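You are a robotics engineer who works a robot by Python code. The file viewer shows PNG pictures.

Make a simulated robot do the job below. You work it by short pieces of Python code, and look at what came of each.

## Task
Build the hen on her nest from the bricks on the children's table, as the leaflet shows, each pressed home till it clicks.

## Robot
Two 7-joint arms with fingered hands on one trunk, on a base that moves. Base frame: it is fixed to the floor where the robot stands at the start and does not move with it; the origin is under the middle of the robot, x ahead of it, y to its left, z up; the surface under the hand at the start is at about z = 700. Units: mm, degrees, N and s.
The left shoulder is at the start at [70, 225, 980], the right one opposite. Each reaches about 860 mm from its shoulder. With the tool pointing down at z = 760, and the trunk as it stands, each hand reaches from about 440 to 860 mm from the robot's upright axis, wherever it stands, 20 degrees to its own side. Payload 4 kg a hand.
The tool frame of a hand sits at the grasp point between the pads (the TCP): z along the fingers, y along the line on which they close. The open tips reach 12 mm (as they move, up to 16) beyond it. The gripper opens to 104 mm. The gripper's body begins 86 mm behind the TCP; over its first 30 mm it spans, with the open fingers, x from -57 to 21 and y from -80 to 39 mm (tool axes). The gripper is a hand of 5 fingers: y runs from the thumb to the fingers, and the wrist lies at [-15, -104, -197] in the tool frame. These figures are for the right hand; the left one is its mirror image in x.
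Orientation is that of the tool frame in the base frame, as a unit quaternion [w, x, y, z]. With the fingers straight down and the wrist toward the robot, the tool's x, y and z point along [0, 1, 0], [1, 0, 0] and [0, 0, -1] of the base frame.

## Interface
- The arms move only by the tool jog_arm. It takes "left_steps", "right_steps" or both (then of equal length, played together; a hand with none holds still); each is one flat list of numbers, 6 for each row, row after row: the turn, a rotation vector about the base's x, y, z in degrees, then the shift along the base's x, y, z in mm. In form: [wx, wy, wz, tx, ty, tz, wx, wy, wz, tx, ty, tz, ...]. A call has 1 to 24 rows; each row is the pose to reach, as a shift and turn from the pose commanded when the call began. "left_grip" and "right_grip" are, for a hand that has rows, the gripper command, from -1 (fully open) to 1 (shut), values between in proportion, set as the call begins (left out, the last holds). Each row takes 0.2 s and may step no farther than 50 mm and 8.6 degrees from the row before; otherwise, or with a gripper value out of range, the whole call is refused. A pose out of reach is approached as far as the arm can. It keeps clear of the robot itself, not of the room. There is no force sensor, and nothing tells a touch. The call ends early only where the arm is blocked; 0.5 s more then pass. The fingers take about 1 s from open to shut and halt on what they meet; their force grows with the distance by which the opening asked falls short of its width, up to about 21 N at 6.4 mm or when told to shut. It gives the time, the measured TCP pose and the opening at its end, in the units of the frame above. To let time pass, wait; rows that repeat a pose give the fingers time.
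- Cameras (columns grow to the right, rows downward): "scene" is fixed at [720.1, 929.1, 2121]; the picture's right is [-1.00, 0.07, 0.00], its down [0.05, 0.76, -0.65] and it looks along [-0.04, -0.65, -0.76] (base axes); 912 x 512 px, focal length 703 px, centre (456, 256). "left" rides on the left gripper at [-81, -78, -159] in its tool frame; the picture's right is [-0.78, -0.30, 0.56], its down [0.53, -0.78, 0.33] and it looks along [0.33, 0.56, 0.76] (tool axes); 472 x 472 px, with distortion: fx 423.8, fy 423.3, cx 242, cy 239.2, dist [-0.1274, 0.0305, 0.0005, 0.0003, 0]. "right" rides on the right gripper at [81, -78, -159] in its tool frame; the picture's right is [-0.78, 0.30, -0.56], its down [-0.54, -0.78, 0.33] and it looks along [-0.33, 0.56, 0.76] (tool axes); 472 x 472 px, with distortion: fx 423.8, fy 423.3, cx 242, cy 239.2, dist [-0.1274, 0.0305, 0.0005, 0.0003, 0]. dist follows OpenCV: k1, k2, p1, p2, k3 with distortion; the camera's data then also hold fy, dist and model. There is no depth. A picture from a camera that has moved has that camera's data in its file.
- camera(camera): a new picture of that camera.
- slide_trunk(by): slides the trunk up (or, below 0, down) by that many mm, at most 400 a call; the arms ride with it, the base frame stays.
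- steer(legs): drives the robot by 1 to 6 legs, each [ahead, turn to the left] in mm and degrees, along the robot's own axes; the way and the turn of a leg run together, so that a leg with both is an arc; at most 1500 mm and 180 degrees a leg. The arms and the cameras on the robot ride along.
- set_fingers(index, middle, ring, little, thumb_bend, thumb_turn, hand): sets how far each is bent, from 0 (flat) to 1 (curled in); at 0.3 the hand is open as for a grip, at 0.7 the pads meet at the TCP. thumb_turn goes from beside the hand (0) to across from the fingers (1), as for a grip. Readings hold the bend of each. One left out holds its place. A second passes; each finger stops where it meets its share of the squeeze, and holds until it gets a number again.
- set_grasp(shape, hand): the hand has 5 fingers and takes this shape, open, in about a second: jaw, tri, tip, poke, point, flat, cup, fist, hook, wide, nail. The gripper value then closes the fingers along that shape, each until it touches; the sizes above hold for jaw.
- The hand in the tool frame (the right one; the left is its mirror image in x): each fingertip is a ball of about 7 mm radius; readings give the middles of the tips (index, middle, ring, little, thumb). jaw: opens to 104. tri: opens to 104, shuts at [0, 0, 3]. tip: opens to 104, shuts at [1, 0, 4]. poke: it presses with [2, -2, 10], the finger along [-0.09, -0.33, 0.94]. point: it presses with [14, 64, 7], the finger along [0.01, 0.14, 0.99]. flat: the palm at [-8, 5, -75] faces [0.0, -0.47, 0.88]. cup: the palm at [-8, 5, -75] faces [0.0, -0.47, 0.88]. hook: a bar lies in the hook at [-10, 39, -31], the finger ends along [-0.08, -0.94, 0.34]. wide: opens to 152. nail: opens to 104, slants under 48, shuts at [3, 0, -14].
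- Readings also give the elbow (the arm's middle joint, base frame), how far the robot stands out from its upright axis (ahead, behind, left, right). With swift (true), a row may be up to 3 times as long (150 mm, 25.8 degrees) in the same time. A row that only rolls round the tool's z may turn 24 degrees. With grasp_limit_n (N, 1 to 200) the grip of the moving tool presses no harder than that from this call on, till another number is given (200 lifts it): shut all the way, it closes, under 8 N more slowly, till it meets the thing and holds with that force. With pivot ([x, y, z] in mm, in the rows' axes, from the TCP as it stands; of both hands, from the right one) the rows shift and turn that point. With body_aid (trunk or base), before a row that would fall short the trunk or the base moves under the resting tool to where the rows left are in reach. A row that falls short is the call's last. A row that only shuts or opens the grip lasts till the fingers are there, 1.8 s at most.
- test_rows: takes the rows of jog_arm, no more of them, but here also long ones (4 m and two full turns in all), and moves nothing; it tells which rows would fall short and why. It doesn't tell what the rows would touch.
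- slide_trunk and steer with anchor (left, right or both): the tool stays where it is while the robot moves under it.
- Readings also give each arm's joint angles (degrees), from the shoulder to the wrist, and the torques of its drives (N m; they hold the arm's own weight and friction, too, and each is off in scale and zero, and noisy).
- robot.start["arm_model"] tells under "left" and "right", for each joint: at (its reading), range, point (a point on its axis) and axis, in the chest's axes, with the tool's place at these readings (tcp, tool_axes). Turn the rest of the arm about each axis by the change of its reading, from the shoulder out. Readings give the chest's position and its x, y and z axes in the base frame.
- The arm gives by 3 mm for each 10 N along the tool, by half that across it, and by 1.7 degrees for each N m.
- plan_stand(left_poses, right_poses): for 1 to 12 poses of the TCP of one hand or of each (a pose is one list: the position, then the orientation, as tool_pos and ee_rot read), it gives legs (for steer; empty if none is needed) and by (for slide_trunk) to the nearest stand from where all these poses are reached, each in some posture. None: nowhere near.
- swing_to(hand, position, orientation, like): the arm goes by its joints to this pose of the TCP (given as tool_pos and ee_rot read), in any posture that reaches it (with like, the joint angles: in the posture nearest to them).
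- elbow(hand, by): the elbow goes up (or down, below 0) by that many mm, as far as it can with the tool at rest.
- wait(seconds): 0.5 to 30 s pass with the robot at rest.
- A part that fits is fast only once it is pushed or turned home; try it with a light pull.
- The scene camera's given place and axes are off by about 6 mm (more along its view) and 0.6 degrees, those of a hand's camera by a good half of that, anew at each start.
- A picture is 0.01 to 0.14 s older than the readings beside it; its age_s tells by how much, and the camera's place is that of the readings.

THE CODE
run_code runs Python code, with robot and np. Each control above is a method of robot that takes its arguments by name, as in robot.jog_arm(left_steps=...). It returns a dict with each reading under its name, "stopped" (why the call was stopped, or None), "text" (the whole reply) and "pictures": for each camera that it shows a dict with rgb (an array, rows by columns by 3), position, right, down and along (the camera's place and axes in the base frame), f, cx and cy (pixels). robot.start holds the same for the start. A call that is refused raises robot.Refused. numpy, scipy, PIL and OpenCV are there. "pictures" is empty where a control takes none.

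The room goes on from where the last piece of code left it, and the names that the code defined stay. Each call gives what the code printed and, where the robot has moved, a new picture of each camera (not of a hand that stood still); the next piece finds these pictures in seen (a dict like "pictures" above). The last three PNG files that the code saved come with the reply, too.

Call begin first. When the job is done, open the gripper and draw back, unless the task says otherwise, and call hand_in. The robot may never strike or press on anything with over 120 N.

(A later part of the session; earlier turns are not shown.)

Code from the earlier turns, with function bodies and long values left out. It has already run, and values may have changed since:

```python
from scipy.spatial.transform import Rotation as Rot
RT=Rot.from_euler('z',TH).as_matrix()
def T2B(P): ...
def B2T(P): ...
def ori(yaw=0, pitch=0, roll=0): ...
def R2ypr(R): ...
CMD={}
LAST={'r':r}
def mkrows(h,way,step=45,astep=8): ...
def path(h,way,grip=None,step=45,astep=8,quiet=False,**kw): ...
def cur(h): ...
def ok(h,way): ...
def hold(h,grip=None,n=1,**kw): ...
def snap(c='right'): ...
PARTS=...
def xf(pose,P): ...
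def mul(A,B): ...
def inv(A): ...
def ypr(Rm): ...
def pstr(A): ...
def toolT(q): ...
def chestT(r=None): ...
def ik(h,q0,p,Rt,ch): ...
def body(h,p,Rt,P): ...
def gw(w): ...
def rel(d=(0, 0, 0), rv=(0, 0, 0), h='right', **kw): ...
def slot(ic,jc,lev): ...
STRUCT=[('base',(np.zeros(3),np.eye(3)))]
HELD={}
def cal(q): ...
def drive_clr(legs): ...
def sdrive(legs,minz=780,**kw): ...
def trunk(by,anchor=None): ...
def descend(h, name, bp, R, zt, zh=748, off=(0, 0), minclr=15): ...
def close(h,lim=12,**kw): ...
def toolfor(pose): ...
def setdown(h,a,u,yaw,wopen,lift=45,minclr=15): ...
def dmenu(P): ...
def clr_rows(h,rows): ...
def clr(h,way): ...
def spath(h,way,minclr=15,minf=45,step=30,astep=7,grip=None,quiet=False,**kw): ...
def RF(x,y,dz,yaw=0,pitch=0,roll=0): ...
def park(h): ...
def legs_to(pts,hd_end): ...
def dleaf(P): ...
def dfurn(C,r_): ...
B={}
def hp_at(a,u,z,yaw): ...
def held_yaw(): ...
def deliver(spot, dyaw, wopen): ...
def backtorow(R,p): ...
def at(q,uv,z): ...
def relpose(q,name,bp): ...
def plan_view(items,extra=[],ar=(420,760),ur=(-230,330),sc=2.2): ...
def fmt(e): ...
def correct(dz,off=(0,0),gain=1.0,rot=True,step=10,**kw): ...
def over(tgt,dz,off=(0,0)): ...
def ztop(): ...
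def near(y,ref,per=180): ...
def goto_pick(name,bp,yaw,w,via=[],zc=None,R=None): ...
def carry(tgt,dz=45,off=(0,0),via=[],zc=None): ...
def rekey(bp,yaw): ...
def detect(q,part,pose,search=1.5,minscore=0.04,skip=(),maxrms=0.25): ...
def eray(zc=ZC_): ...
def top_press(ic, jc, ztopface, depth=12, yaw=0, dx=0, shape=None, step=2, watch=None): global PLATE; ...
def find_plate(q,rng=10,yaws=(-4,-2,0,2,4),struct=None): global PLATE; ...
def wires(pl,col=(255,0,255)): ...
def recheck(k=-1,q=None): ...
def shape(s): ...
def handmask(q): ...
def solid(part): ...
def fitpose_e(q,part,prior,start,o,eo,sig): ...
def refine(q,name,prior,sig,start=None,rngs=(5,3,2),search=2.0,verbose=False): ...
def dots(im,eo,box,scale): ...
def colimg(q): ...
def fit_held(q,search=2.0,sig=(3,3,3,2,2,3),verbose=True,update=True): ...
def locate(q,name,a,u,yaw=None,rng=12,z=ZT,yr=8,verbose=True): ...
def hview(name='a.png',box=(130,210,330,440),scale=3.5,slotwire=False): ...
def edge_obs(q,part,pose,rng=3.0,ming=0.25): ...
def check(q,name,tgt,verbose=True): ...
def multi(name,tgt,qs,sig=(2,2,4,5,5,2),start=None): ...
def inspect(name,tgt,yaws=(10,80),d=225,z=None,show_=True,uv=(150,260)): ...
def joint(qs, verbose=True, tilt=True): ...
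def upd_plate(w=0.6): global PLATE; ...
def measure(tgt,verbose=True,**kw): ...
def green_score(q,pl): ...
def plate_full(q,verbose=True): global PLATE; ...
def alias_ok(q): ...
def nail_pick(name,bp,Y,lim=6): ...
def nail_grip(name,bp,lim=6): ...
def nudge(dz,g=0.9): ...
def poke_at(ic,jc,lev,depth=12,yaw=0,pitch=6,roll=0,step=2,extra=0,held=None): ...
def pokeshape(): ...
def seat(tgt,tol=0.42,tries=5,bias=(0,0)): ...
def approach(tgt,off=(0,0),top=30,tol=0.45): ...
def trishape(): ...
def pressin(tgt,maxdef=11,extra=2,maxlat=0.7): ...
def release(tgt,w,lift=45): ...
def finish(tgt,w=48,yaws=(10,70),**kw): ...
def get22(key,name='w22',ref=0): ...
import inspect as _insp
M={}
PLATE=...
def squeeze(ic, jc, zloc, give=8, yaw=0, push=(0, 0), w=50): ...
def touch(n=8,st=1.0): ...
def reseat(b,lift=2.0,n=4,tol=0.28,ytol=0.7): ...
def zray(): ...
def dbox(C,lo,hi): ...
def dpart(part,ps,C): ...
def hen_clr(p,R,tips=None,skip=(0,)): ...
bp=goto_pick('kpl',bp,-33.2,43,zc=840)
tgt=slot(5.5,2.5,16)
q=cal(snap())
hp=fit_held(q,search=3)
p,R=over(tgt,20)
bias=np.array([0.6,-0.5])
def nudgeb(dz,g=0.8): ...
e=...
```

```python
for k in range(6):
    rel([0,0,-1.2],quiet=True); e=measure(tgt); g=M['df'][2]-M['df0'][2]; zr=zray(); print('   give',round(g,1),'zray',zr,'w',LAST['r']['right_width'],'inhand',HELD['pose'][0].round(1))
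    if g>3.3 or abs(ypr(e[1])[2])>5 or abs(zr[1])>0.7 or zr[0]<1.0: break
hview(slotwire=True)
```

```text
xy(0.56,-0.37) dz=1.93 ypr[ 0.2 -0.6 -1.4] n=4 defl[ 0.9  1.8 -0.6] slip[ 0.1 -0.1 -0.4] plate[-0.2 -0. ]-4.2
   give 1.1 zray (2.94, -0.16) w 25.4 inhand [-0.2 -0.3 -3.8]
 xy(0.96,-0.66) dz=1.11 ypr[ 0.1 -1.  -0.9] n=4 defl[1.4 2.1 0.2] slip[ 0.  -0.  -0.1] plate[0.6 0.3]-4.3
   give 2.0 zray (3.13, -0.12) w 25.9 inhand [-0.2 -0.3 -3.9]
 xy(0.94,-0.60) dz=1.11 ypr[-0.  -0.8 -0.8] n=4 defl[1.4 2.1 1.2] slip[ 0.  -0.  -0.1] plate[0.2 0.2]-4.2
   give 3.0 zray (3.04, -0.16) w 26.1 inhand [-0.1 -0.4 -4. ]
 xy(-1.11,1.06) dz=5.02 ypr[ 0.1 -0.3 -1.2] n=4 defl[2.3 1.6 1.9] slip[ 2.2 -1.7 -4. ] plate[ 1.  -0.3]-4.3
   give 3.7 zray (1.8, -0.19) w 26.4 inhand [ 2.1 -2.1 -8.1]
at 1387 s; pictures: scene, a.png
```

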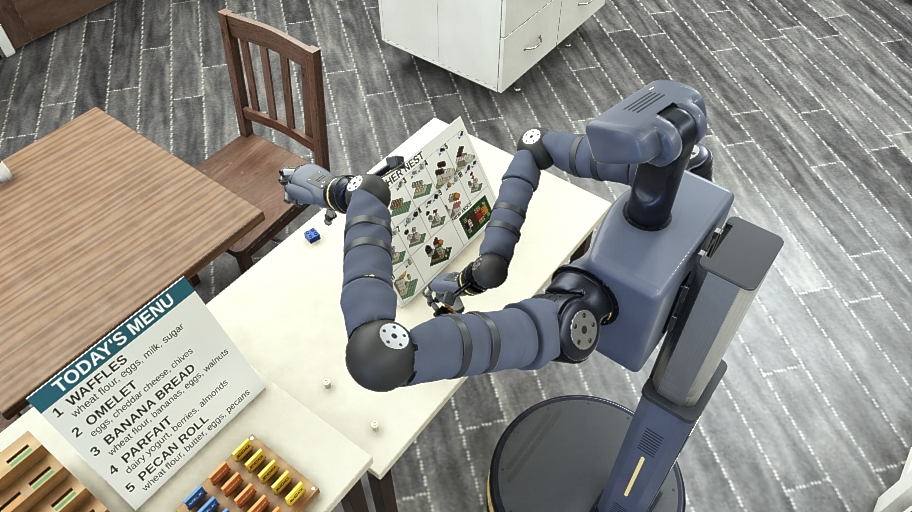

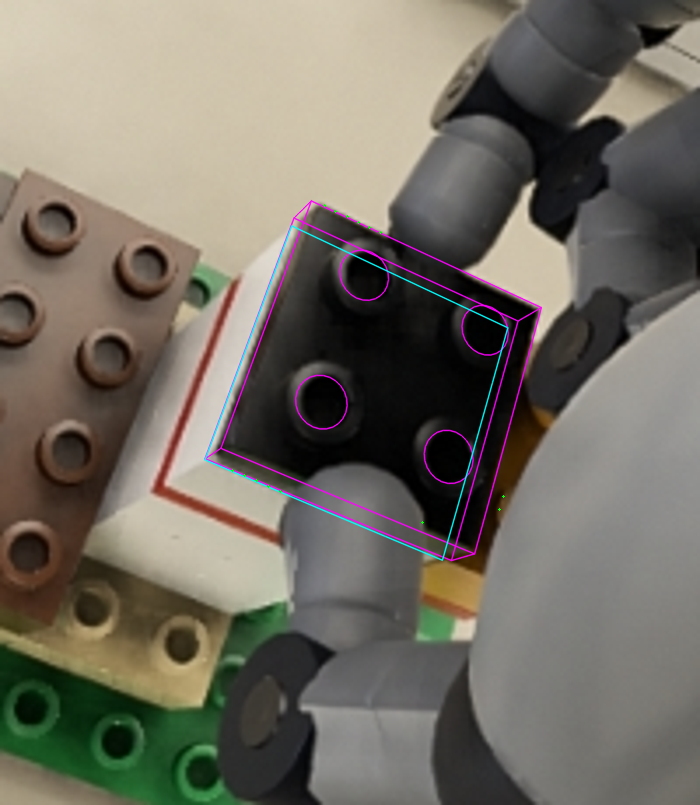

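```python
release(tgt,41,lift=40)
e=inspect('kpl',tgt,(0,60),show_=True)
```

```text
multi kpl xy(-0.30,0.03) dz=3.28 ypr[-0.5  0.4 -1.3] studs=[0, 1] gaps at corner studs [3.52 3.15 3.41 3.04] res=1.17
at 1394 s; pictures: scene, right, a.png
```

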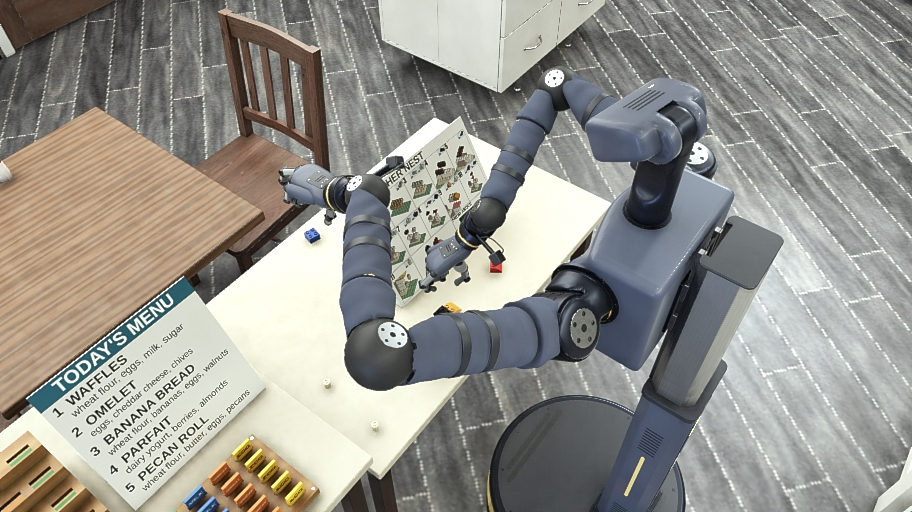

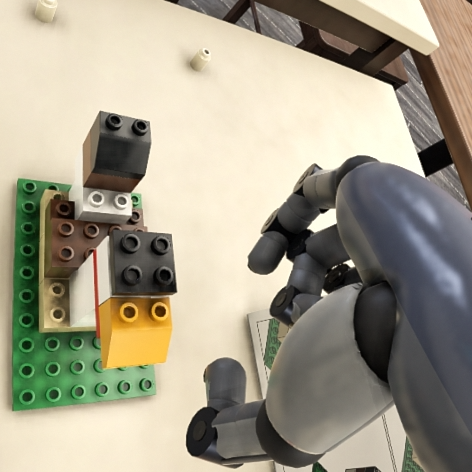

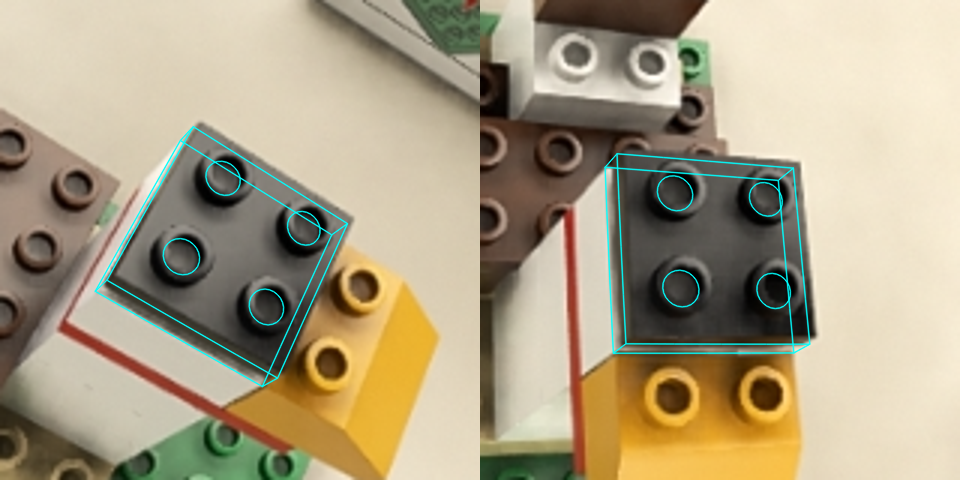

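```python
rel([0,0,max(0,ztop()+42-cur('right')[2])],step=12,quiet=True); pokeshape()
poke_at(5.5,2.5,17,depth=7,extra=3.5,yaw=0,pitch=8,held=('kpl',tgt))
STRUCT.append(('kpl',tgt))
e=inspect('kpl',tgt,(0,40,80)); print(PLATE[0],ypr(PLATE[1])); joint(M['qs'])
```

```text
poke (height/give): 2.9/-0.2 1.9/0.8 -0.5/0.4 -1.4/1.5 -1.8/3.1 -3.0/3.9 -3.5/5.4 -4.3/6.6 -5.4/7.5 xy [-0.2 -0.4] [ 2.  -0.1] tip [1.9, -4.2, 1.6] plate moved [-0.3 -0.2] [ 2.9 -1.7]
 multi kpl xy(-0.13,-0.05) dz=0.33 ypr[-0.2  2.3 -1.8] studs=[2, 1, 2] gaps at corner studs [ 0.91  0.4   0.26 -0.26] res=0.98
[533.85 450.56 700.  ] [-2.74  0.    0.  ]
  1 tan     n= 5 dz=0.05±0.32 tilt=(0.4,-0.5)
  6 b13     n= 1 dz=0.12±0.80 tilt=(0.3,0.6)
  7 b13     n= 2 dz=0.22±0.33 tilt=(0.4,-0.1)
  8 bpl     n= 8 dz=0.15±0.18 tilt=(0.5,0.3)
  9 w23     n= 6 dz=0.54±0.27 tilt=(-0.5,-0.4)
  13 kslope  n= 2 dz=0.30±0.35 tilt=(-1.6,-0.7)
  15 oslope  n= 6 dz=0.16±0.31 tilt=(-0.6,-0.2)
  17 kpl     n= 2 dz=0.21±0.40 tilt=(-1.1,-0.8)
  rms px 0.082
at 1415 s; pictures: scene, right, a.png
```

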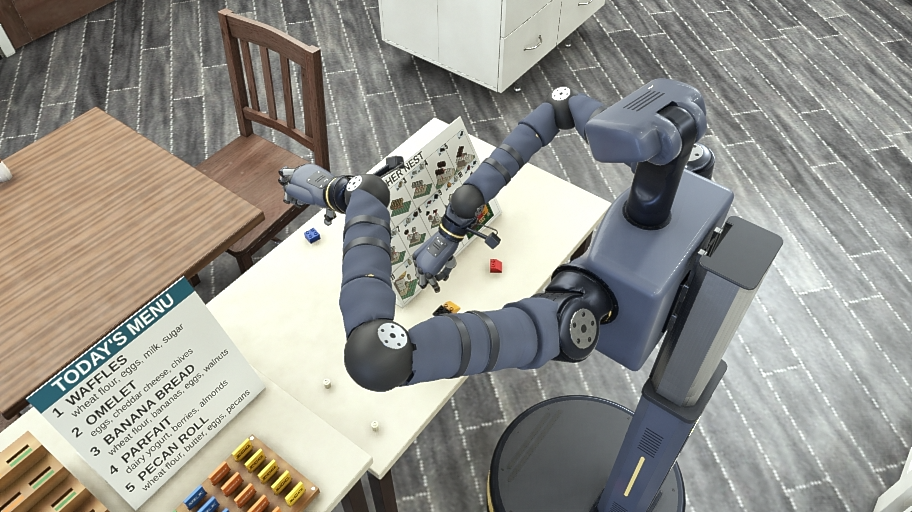

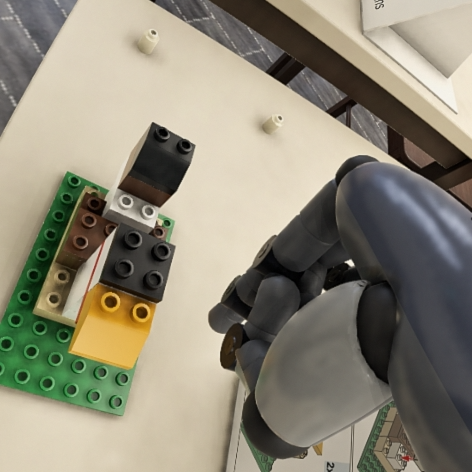

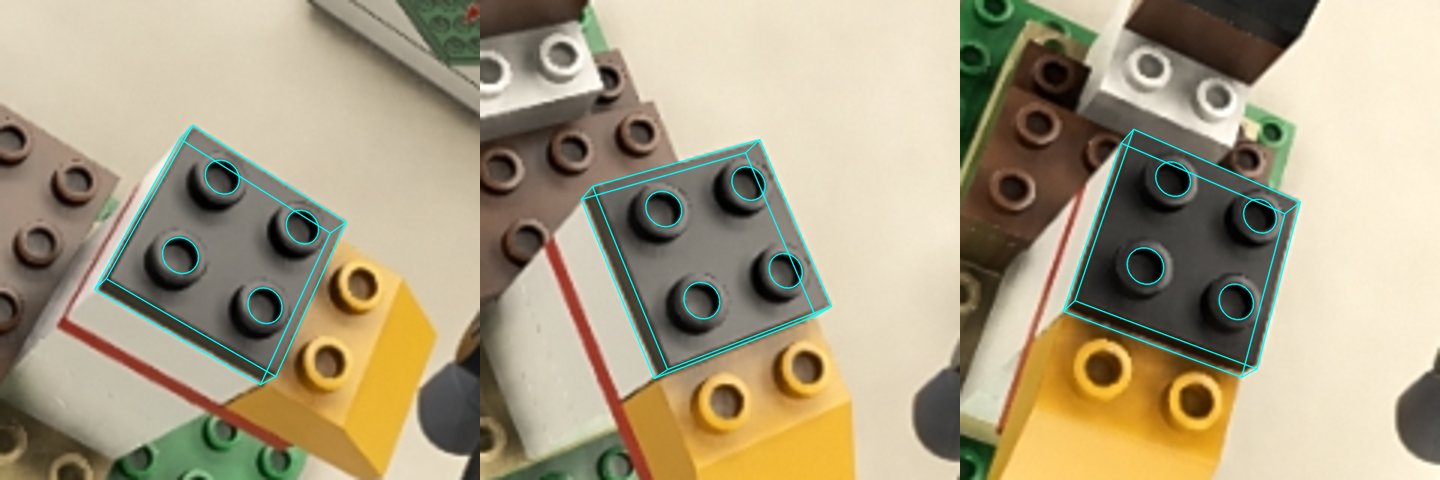

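```python
rel([0,0,max(0,ztop()+45-cur('right')[2])],step=12,quiet=True); trishape()
spath('right',[(np.r_[540,280,865],ori(90)),(np.r_[555,180,830],ori(124))],grip=gw(54))
bp=goto_pick('rslope',B['rslope'],124.4,54,zc=800)
bp=descend('right','rslope',bp,ori(ypr(bp[1])[0]),714.7,off=(0,-2.5))
r=hold('right',1,grasp_limit_n=15); q=cal(snap())
b=refine(q,'rslope',bp,(5,5,0.01,0.7,0.7,3),rngs=(7,4,2,2),search=3,verbose=True)
HELD.update(name='rslope',pose=mul(inv(toolT(q)),b),sig=(1.5,1.5,0.12,0.3,0.3,1.5)); M.update(q=q,hp=b,T=b)
print(HELD['pose'][0],r['right_width'],np.array(r['right_fingertips'])[[0,1,4]].tolist()); hview()
```

```text
clr (122.1, 2, 10, 11) (256.3, 18, 10)
t=1419.4 stop=None base=[314.3, 171.6, -41.8] chestz=1185.6
 right: T[553.3 180.1 831.5] ypr=[124.    0.3   0. ] w=53.6 q=[77.0, 45.1, -99.9, 95.4, 118.1, -65.0, -87.0]
  elbow [ 427.86 -117.87 1123.7 ]
  rslope [557.75 173.71 700.  ] ypr[123.53  -0.     0.  ] studs=2 edges=131/131 med=0.18
  rslope [557.55 173.4  700.  ] ypr[123.29  -0.     0.  ] studs=2 edges=123/132 med=0.26
  rslope [557.3 174.3 700. ] ypr[123.55  -0.     0.  ] studs=2 edges=131/133 med=0.23
 last correction [-0.26  0.96 -3.72]
  rslope [557.   173.41 700.  ] ypr[123.69  -0.     0.  ] studs=2 edges=130/130 med=0.18
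 tool-brick [-0.16 -1.95 14.42]
  rslope [558.54 172.06 700.  ] ypr[125.65   0.27  -0.02] studs=2 edges=87/90 med=0.22
[ 1.51 -1.8  14.78] 26.3 [[9.5, 18.2, 4.3], [-8.1, 18.8, 4.5], [-0.3, -23.3, 3.1]]
at 1425 s; pictures: scene, right, a.png
```

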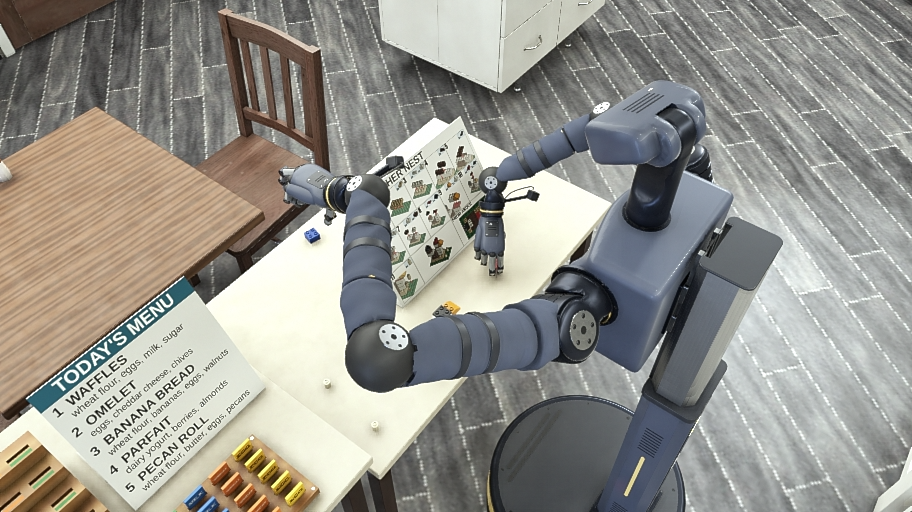

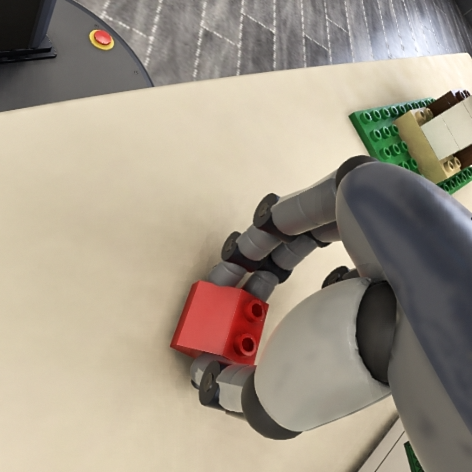

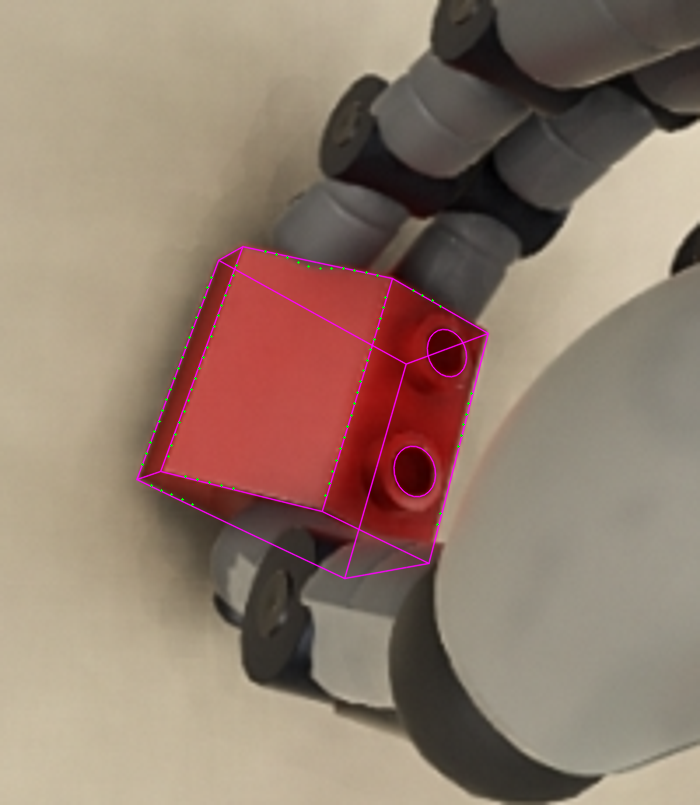

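```python
tgt=slot(5.5,2.5,17)
path('right',[(cur('right')+[0,0,24],None)],step=8,quiet=True)
q=cal(snap()); hp=fit_held(q,sig=HELD['sig'])
p,R=over(tgt,25); print(p)
spath('right',[(np.r_[545,190,790],ori(100)),(np.r_[535,220,820],ori(40)),(np.r_[530,290,p[2]],R),(p,R)],step=25,quiet=True)
measure(tgt); print(alias_ok(M['q']),M['st'],HELD['pose'][0]); hview(slotwire=True)
print('free fit',fmt(mul(inv(M['T']),fit_held(M['q'],update=False,verbose=False))))
```

```text
held studs=2 edges=85/88 med=0.19 moved in hand [-0.08  0.44 -0.91] [ 0.05  0.76 -0.58]
[534.35 433.25 855.9 ]
 xy(-0.16,1.95) dz=22.68 ypr[-0.7  0.4  0.3] n=2 defl[ 1.2  1.6 -2.1] slip[ 0.3 -0.5  0. ] plate[ 0.2 -0. ]-2.7
True (2, 0.22247283959853378, 76, 84) [ 1.69 -1.85 15.72]
free fit xy(-0.18,1.93) dz=22.41 ypr[-0.8  0.9  0.8]
at 1432 s; pictures: scene, right, a.png
```

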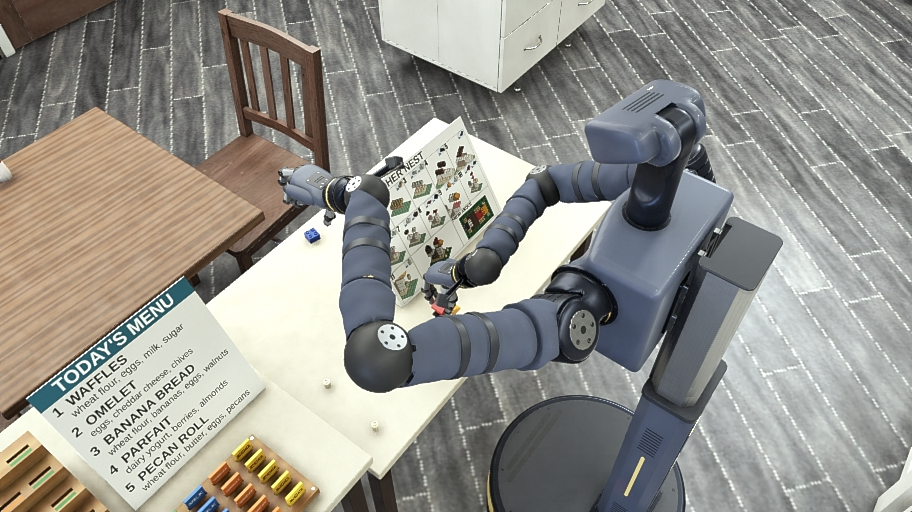

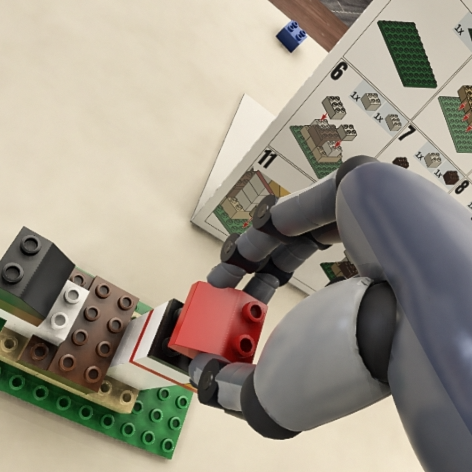

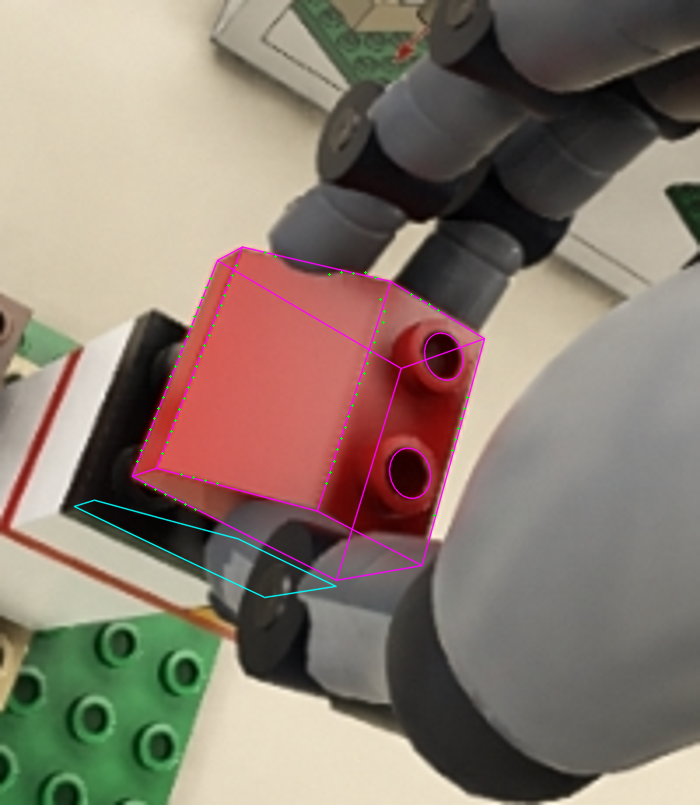

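```python
bias=np.array([0.55,-0.5])
correct(10,bias,step=6); measure(tgt); correct(5.5,bias,gain=0.9,step=4); e=measure(tgt)
for k in range(4):
    if np.hypot(*(e[0][:2]-bias))<0.35 and abs(ypr(e[1])[0])<0.7: break
    nudgeb(5.0,0.7); e=measure(tgt)
touch(n=6); print(zray(),HELD['pose'][0]); hview(slotwire=True)
```

```text
xy(-0.39,-0.29) dz=9.68 ypr[-0.2  0.1  0.2] n=2 defl[ 0.4  1.5 -2.3] slip[ 0.1 -0.   0. ] plate[-0.2 -0.4]-2.6
 xy(0.93,-0.76) dz=5.50 ypr[-0.3  0.3  0.4] n=2 defl[ 0.6  1.5 -2.4] slip[ 0. -0.  0.] plate[0.  0.4]-2.7
 xy(0.82,-0.75) dz=5.53 ypr[-0.3  0.4  0.6] n=2 defl[ 0.9  1.4 -2. ] slip[ 0. -0.  0.] plate[0.  0.1]-2.7
 xy(0.74,-0.70) dz=5.55 ypr[-0.3  0.5  0.8] n=2 defl[ 1.   1.3 -1.4] slip[ 0. -0.  0.] plate[0.  0.1]-2.7
 xy(1.02,-0.55) dz=4.32 ypr[-0.3  0.5  0.8] n=2 defl[ 1.5  0.9 -1.2] slip[0.  0.1 0. ] plate[ 0.2 -0.4]-2.7
 xy(0.54,0.35) dz=3.12 ypr[-0.3  0.5  0.9] n=2 defl[ 0.4  2.8 -1.3] slip[0. 0. 0.] plate[-0.7  0.8]-2.6
 xy(0.27,-0.57) dz=2.03 ypr[-0.2  0.4  1. ] n=2 defl[ 0.3  2.1 -0.8] slip[-0.   0.1  0. ] plate[0.  0.4]-2.7
 xy(0.54,-0.61) dz=1.64 ypr[-0.   0.5  1.1] n=2 defl[ 0.8  1.5 -0.8] slip[-0.1 -0.  -0. ] plate[ 0.5 -0.3]-2.7
 xy(0.35,-0.61) dz=1.66 ypr[-0.1  0.4  1.2] n=2 defl[0.6 1.5 0.1] slip[0.1 0.1 0. ] plate[0.2 0. ]-2.7
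  z [5.55 4.32 3.12 2.03 1.64 1.66] give [0.  0.2 0.1 0.6 0.5 1.4] ray [-0.46  0.28]
(3.16, 0.31) [ 1.79 -1.66 15.85]
at 1437 s; pictures: scene, right, a.png
```

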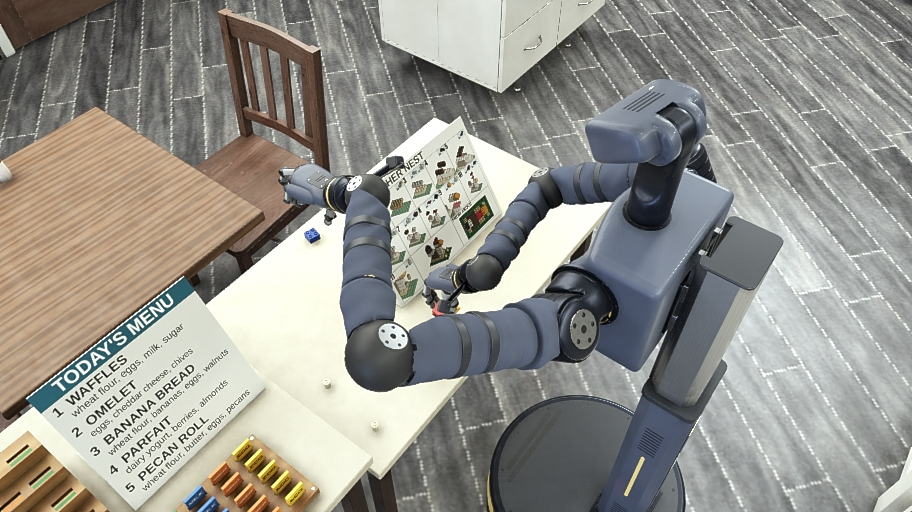

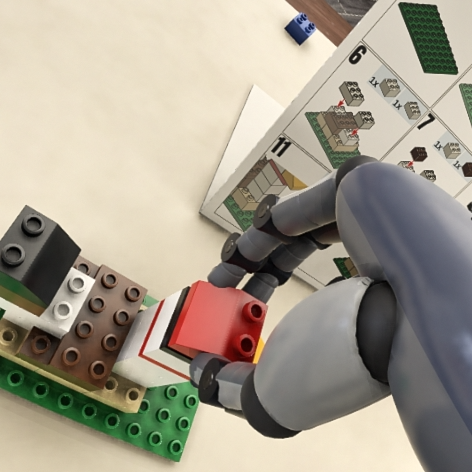

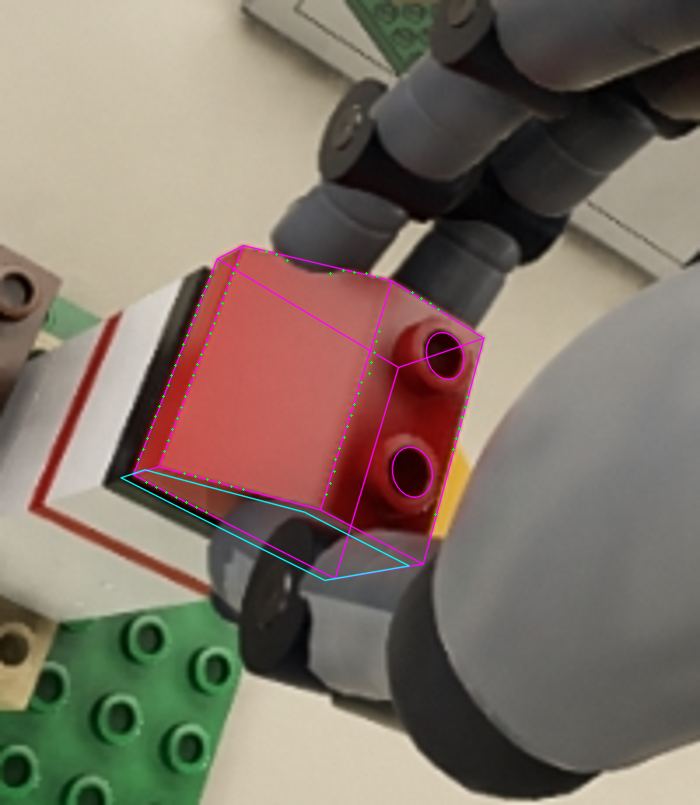

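```python
hold('right',1,grasp_limit_n=200); e=measure(tgt); print(zray()); done=0
for k in range(9):
    rel([0,0,-1.6],quiet=True); e=measure(tgt); g=M['df'][2]-M['df0'][2]; zr=zray(); print('   give',round(g,1),'zray',zr,'inhand',HELD['pose'][0].round(1))
    if zr[0]<0.7: done+=1
    if g>8 or done>1 and g>7 or abs(ypr(e[1])[2])>5 or abs(zr[1])>1.0: break
hview(slotwire=True)
```

```text
xy(0.54,-0.71) dz=1.33 ypr[0.  0.7 1.2] n=2 defl[ 0.2  1.6 -0.2] slip[-0.2  0.6  0. ] plate[ 0.2 -0. ]-2.7
(3.19, 0.2)
 xy(0.70,-0.65) dz=1.03 ypr[0.2 0.9 1.2] n=2 defl[-0.1  2.5  0.8] slip[-0.2  0.  -0. ] plate[-0.3  0.5]-2.7
   give 2.2 zray (3.05, -0.03) inhand [ 1.4 -1.  15.8]
 xy(0.73,-0.61) dz=0.73 ypr[0.3 0.9 1.2] n=2 defl[0.2 2.6 2.5] slip[-0.2  0.  -0. ] plate[0.1 0.1]-2.7
   give 3.9 zray (2.75, -0.06) inhand [ 1.2 -1.  15.8]
 xy(0.70,-0.68) dz=0.54 ypr[0.3 1.  1.2] n=2 defl[0.6 2.6 3.4] slip[-0.1 -0.  -0.1] plate[ 0.4 -0.1]-2.6
   give 4.8 zray (2.59, -0.0) inhand [ 1.1 -1.  15.7]
 xy(0.74,-0.68) dz=-1.34 ypr[0.2 1.  1.4] n=2 defl[0.8 1.8 4.2] slip[ 0.1 -0.1 -0.1] plate[ 0.2 -0.6]-2.6
   give 5.6 zray (0.82, 0.01) inhand [ 1.2 -1.1 15.6]
 xy(0.62,-0.62) dz=-2.17 ypr[0.1 0.8 1.1] n=2 defl[0.1 1.  4.2] slip[ 0.5 -0.2 -0. ] plate[-0.6 -0.6]-2.5
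   give 5.6 zray (-0.32, 0.03) inhand [ 1.7 -1.3 15.6]
 xy(0.76,-0.73) dz=-2.49 ypr[0.1 0.6 1.3] n=2 defl[0.1 1.  5.4] slip[-0.1  0.1 -0.1] plate[-0.2 -0.2]-2.6
   give 6.7 zray (-0.39, 0.11) inhand [ 1.6 -1.2 15.5]
 xy(0.83,-0.73) dz=-2.54 ypr[0.2 0.5 1.3] n=2 defl[1.4 1.7 6.5] slip[-0.1  0.  -0.1] plate[1.  0.5]-2.7
   give 7.8 zray (-0.41, 0.08) inhand [ 1.5 -1.2 15.5]
at 1441 s; pictures: scene, right, a.png
```

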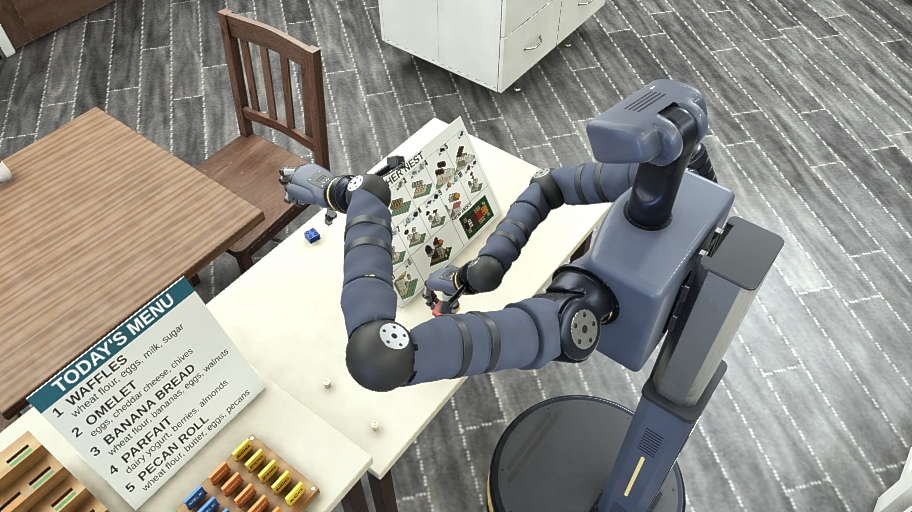

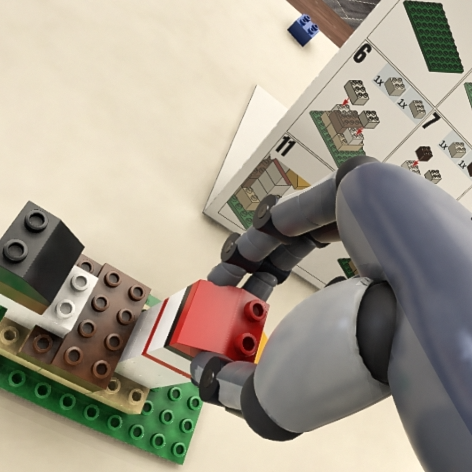

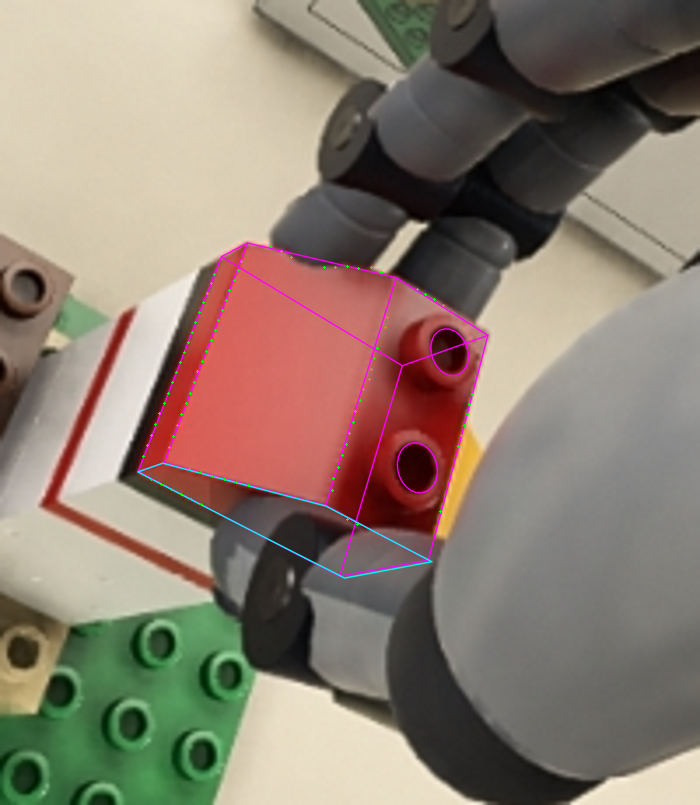

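```python
release(tgt,48)
STRUCT.append(('rslope',tgt))
e=inspect('rslope',tgt,(0,40,80)); print(PLATE[0],ypr(PLATE[1])); joint(M['qs'])
```

```text
multi rslope xy(-0.31,0.16) dz=0.29 ypr[-0.   0.6  0.1] studs=[2, 2, 2] gaps at corner studs [0.35 0.39 0.18 0.22] res=0.87
[534.5  450.68 700.  ] [-2.72  0.    0.  ]
  1 tan     n= 6 dz=-0.40±0.38 tilt=(0.5,-0.4)
  7 b13     n= 2 dz=-0.01±0.38 tilt=(0.2,0.2)
  8 bpl     n= 8 dz=0.06±0.19 tilt=(0.6,0.4)
  9 w23     n= 5 dz=0.40±0.33 tilt=(-0.4,-0.3)
  13 kslope  n= 2 dz=0.06±0.41 tilt=(-1.7,-0.5)
  15 oslope  n= 4 dz=0.16±0.40 tilt=(-0.4,-0.5)
  18 rslope  n= 6 dz=-0.34±0.38 tilt=(-1.2,-0.4)
  rms px 0.081
at 1450 s; pictures: scene, right, a.png
```

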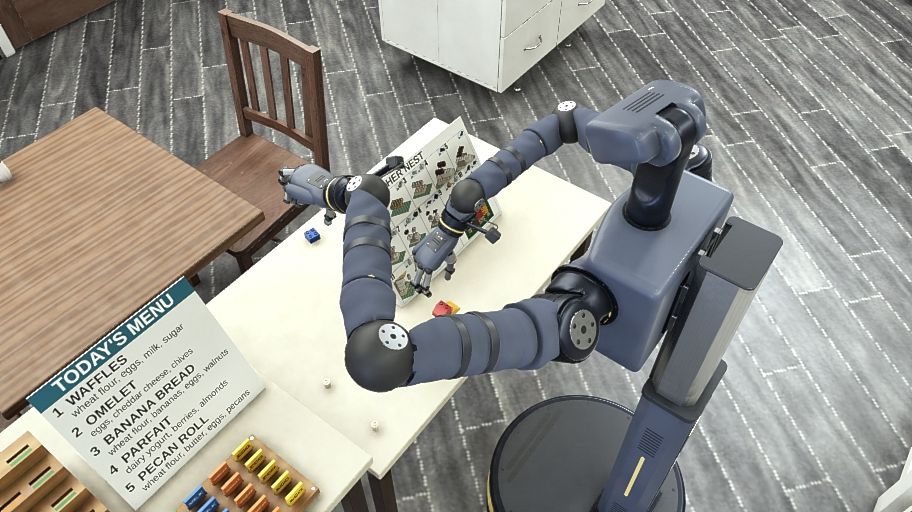

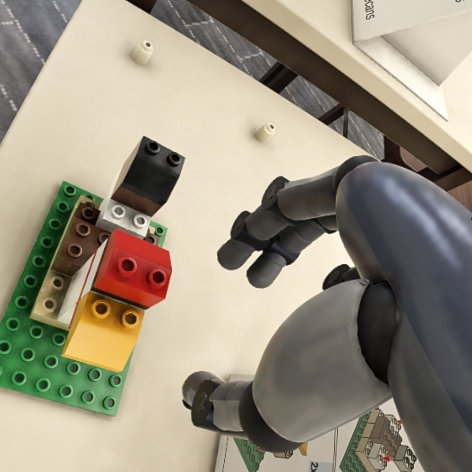

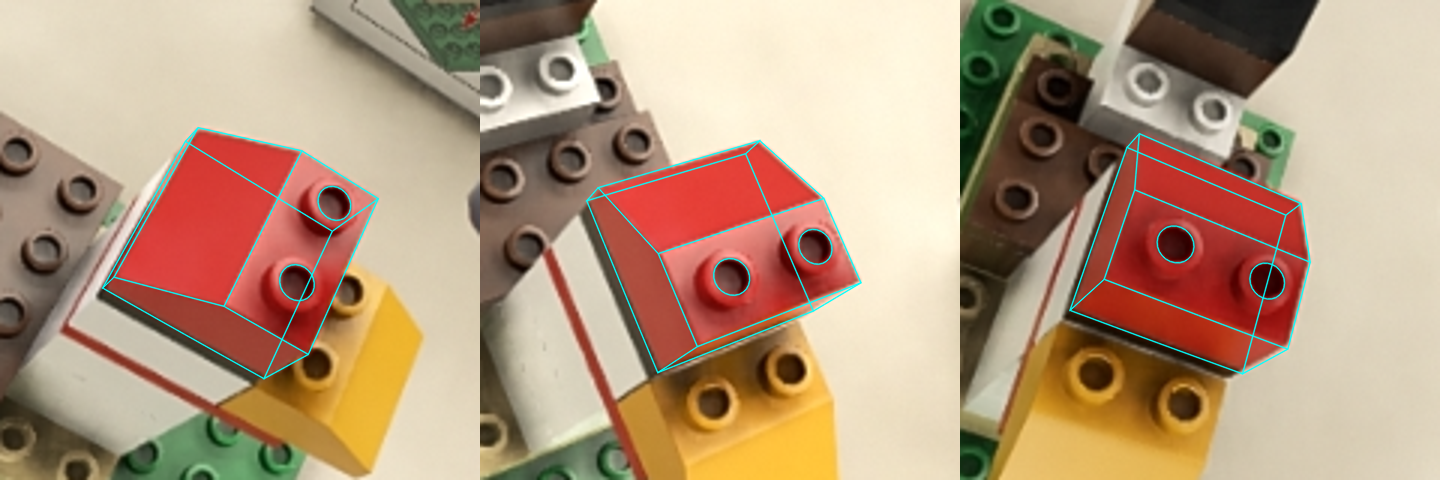

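```python
TIPS_TIP=[[2,22,3],[-9,-4,-47],[-25,-8,-55],[-38,-8,-62],[1,-22,3]]
def hen_way(way,tips=None,skip=(0,),step=20):
    h='right'; qd=LAST['r'][h+'_joint angles']; ch=chestT(); best=(999,); tips=np.array(LAST['r']['right_fingertips'] if tips is None else tips,float)
    for n,(p,R) in enumerate(mkrows(h,way,step,8)):
        qd,e,P=ik(h,qd,B2T(p),RT.T@R,ch); C,r_=body(h,B2T(p),RT.T@R,P)
        C=np.vstack([B2T(p)+tips@(RT.T@R).T,C[3:]]); r_=np.r_[np.full(5,7.5),r_[3:]]
        for m,(nm,lp) in enumerate(STRUCT):
            if m in skip: continue
            d=dpart(PARTS[nm],mul(PLATE,lp),C)-r_
            if d.min()<best[0]: best=(round(float(d.min()),1),nm,m,int(d.argmin())-2,n)
    return best
py=ypr(PLATE[1])[0]
for j in (1,4):
    P=xf(PLATE,slot(8,j,0)[0])+[0,0,16]
    for yaw in (-20,0,20,40):
        print(j,yaw,[(rl,[hen_clr(P+[0,0,dz],ori(py+yaw,0,rl),TIPS_TIP)[0] for dz in (0,10,20)]) for rl in (25,35,45)])
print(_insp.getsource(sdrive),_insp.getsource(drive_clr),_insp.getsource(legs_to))
print(B2T(LAST['r']['left_tool_pos']),B2T(LAST['r']['left_elbow']))
```

```text
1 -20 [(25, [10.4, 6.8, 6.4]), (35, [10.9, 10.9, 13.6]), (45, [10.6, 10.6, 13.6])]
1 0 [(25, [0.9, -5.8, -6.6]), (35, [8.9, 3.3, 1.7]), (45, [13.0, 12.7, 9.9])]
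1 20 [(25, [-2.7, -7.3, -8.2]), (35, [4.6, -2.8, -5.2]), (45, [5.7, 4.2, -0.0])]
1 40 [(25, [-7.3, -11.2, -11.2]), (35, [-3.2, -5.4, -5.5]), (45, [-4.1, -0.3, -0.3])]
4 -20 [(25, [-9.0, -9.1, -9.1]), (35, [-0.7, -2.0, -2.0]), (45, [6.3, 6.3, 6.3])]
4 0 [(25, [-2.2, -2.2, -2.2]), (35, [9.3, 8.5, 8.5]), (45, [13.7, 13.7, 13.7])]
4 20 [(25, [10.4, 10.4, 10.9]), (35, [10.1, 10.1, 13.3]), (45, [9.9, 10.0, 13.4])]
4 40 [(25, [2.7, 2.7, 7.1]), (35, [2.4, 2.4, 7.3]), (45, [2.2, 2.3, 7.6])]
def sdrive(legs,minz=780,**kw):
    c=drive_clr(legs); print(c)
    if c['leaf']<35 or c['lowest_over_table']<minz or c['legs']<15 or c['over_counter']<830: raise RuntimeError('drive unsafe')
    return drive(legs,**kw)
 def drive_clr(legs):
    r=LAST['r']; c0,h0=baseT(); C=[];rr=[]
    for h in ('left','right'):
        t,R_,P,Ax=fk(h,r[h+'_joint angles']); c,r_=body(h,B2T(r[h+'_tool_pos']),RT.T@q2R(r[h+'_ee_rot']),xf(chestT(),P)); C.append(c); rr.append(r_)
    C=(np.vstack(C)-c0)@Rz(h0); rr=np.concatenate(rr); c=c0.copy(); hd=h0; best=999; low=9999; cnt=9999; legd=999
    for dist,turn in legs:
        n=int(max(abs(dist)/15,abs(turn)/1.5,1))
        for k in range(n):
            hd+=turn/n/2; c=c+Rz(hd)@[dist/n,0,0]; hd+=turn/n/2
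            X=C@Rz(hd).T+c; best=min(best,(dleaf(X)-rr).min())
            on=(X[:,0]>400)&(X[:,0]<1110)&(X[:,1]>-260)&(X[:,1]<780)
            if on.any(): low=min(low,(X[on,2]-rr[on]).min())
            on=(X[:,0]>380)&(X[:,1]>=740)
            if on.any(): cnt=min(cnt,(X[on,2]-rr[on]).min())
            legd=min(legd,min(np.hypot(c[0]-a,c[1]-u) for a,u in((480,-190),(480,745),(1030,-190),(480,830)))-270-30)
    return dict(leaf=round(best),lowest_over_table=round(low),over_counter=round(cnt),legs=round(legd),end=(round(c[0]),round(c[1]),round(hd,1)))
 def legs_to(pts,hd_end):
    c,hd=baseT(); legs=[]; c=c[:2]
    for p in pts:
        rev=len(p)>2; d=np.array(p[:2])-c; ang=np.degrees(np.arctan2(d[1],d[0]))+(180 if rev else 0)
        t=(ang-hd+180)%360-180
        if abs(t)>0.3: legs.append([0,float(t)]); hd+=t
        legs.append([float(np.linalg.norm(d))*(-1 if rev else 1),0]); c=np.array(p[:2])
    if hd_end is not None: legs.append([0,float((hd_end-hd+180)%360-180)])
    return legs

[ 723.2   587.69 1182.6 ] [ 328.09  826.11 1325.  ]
at 1450 s; pictures: none, as the robot has not moved
```

```python
import io,contextlib
def okq(way):
    with contextlib.redirect_stdout(io.StringIO()): return ok('right',way)
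for nm,E in (('egg2',(514,703)),('egg1',(672,689))):
    for yaw in (0,20,40,60):
        R=ori(yaw,0,36); way=[(np.r_[520,480,900],R),(np.r_[E[0],E[1]-20,880],R),(np.r_[E,780],R),(np.r_[E,716],R)]
        print(nm,yaw,okq(way),clr('right',way),hen_way(way,TIPS_TIP))
for j,yaw in ((1,-20),(4,15)):
    P=xf(PLATE,slot(8,j,0)[0])+[0,0,16]; R=ori(py+yaw,0,36); way=[(np.r_[520,300,900],R),(P+[0,-70,60],R),(P+[0,0,12],R),(P,R)]
    print(j,okq(way),clr('right',way),hen_way(way,TIPS_TIP))
for t in (15,25,35): print(t,drive_clr([[0,t]]))
def poseB(p,R): 
    x=Rot.from_matrix(R).as_quat(); return [float(v) for v in T2B(p)]+[float(x[3]),float(x[0]),float(x[1]),float(x[2])]
print(robot.plan_stand(right_poses=[poseB(np.r_[672,689,716.],ori(30,0,36)),poseB(np.r_[514,703,716.],ori(30,0,36))])['text'])
```

```text
egg2 0 False ((136.7, 3, 0, 28), (60.5, 0, 24)) (27.7, 'rslope', 18, 2, 2)
egg2 20 False ((137.1, 3, 0, 26), (43.8, 0, 22)) (27.4, 'kslope', 13, 18, 29)
egg2 40 False ((137.9, 3, 0, 24), (29.9, 0, 20)) (-18.2, 'rslope', 18, 19, 27)
egg2 60 False ((53.8, 18, 21, 22), (16.3, 7, 19)) (6.3, 'rslope', 18, 19, 24)
egg1 0 False ((55.0, 18, 28, 29), (48.1, 18, 28)) (4.6, 'rslope', 18, 19, 32)
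egg1 20 False ((35.1, 18, 25, 27), (57.8, 0, 23)) (28.1, 'rslope', 18, -2, 0)
egg1 40 False ((16.3, 18, 24, 25), (43.9, 0, 21)) (27.9, 'rslope', 18, -2, 0)
egg1 60 False ((35.0, 18, 22, 23), (30.3, 7, 20)) (28.1, 'rslope', 18, -2, 0)
1 True ((103.0, 6, 23, 24), (119.3, 18, 23)) (10.8, 'tan', 1, 2, 26)
4 True ((45.3, 3, 20, 21), (102.2, 18, 20)) (12.0, 'tan', 1, -2, 22)
15 {'leaf': 139, 'lowest_over_table': 857, 'over_counter': 1194, 'legs': 241, 'end': (128, 335, 13.7)}
25 {'leaf': 140, 'lowest_over_table': 857, 'over_counter': 1151, 'legs': 241, 'end': (128, 335, 23.7)}
35 {'leaf': 139, 'lowest_over_table': 857, 'over_counter': 1151, 'legs': 241, 'end': (128, 335, 33.7)}
legs: [[0.0, 63.4], [167.7, 0.0], [0.0, -63.4]]
by: -100.0
at 1450 s; pictures: scene
```

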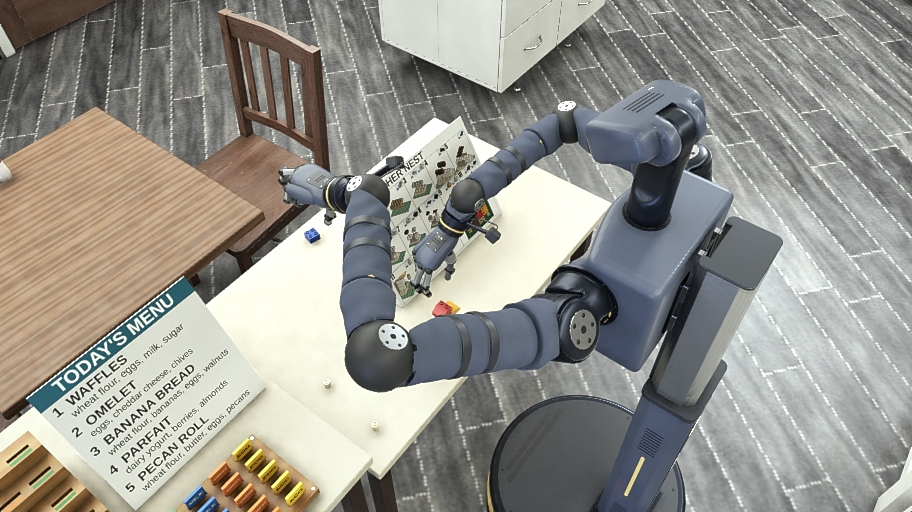

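```python
rel([0,0,900-cur('right')[2]],step=12,quiet=True)
spath('right',[(np.r_[500,280,915],ori(40)),(np.r_[480,180,915],ori(10))])
legs=[[0,-30],[-150,0],[0,60],[165,0],[0,-18]]
print(drive_clr(legs),LAST['r']['stands out'])
```

```text
right hand would fall short: row 2 (row 2: joint 4 at its end (1 is at the shoulder); short by 57.0 mm and 17.0 degrees; the last pose is in reach with the trunk moved by 100.0 mm; with body_aid the robot looks for a place from which the rows are in reach)
right fingertips at the last pose, as now bent (base frame): [[515.0, -182.0, 910.0], [506.0, -198.0, 910.0], [465.0, -192.0, 970.0], [458.0, -201.0, 976.0], [456.0, -158.0, 911.0]]
Traceback (most recent call last):
  File "code184", line 2, in <module>
    spath('right',[(np.r_[500,280,915],ori(40)),(np.r_[480,180,915],ori(10))])
    ~~~~~^^^^^^^^^^^^^^^^^^^^^^^^^^^^^^^^^^^^^^^^^^^^^^^^^^^^^^^^^^^^^^^^^^^^^
  File "code44", line 19, in spath
    if not ok(h,way): raise RuntimeError('not in reach')
                      ^^^^^^^^^^^^^^^^^^^^^^^^^^^^^^^^^^
RuntimeError: not in reach
at 1451 s; pictures: scene, right
```

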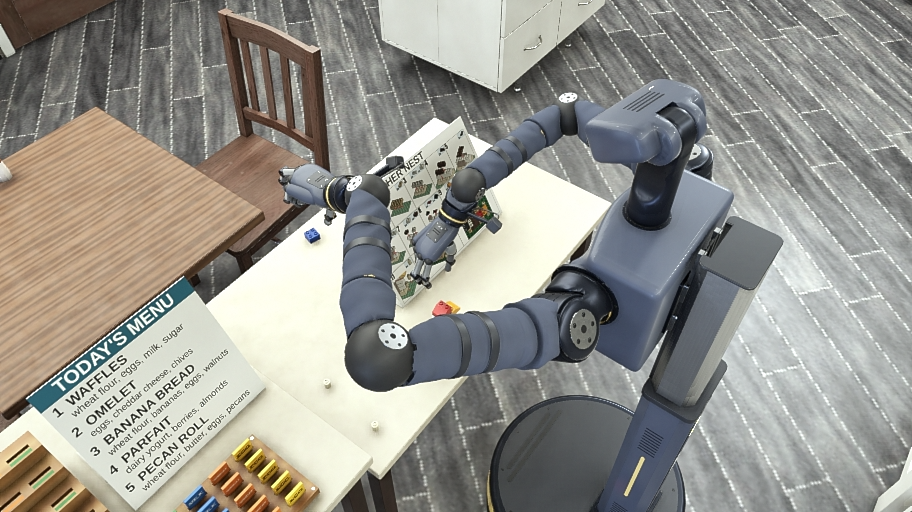

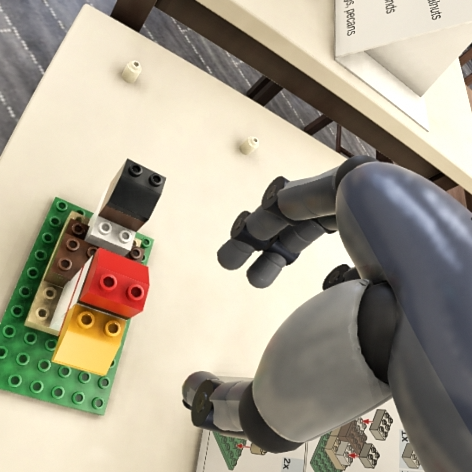

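```python
print(cur('right'))
spath('right',[(np.r_[520,330,900],ori(45))])
legs=[[0,-30],[-150,0],[0,60],[165,0],[0,-18]]
print(drive_clr(legs),LAST['r']['stands out'])
```

```text
[567.08 405.1  900.  ]
clr (156.6, 3, 0, 5) (323.2, 26, 4)
t=1453.0 stop=None base=[314.3, 171.6, -41.8] chestz=1187.1
 right: T[521.  330.5 899.4] ypr=[44.8  0.2 -0.1] w=48.7 q=[71.6, 33.8, -90.7, 129.1, 41.5, -67.8, 54.9]
  elbow [ 461.4   -63.98 1095.  ]
{'leaf': 173, 'lowest_over_table': 889, 'over_counter': 913, 'legs': 121, 'end': (144, 492, 10.7)} [651.0, 270.0, 576.0, 453.0]
at 1453 s; pictures: scene, right
```

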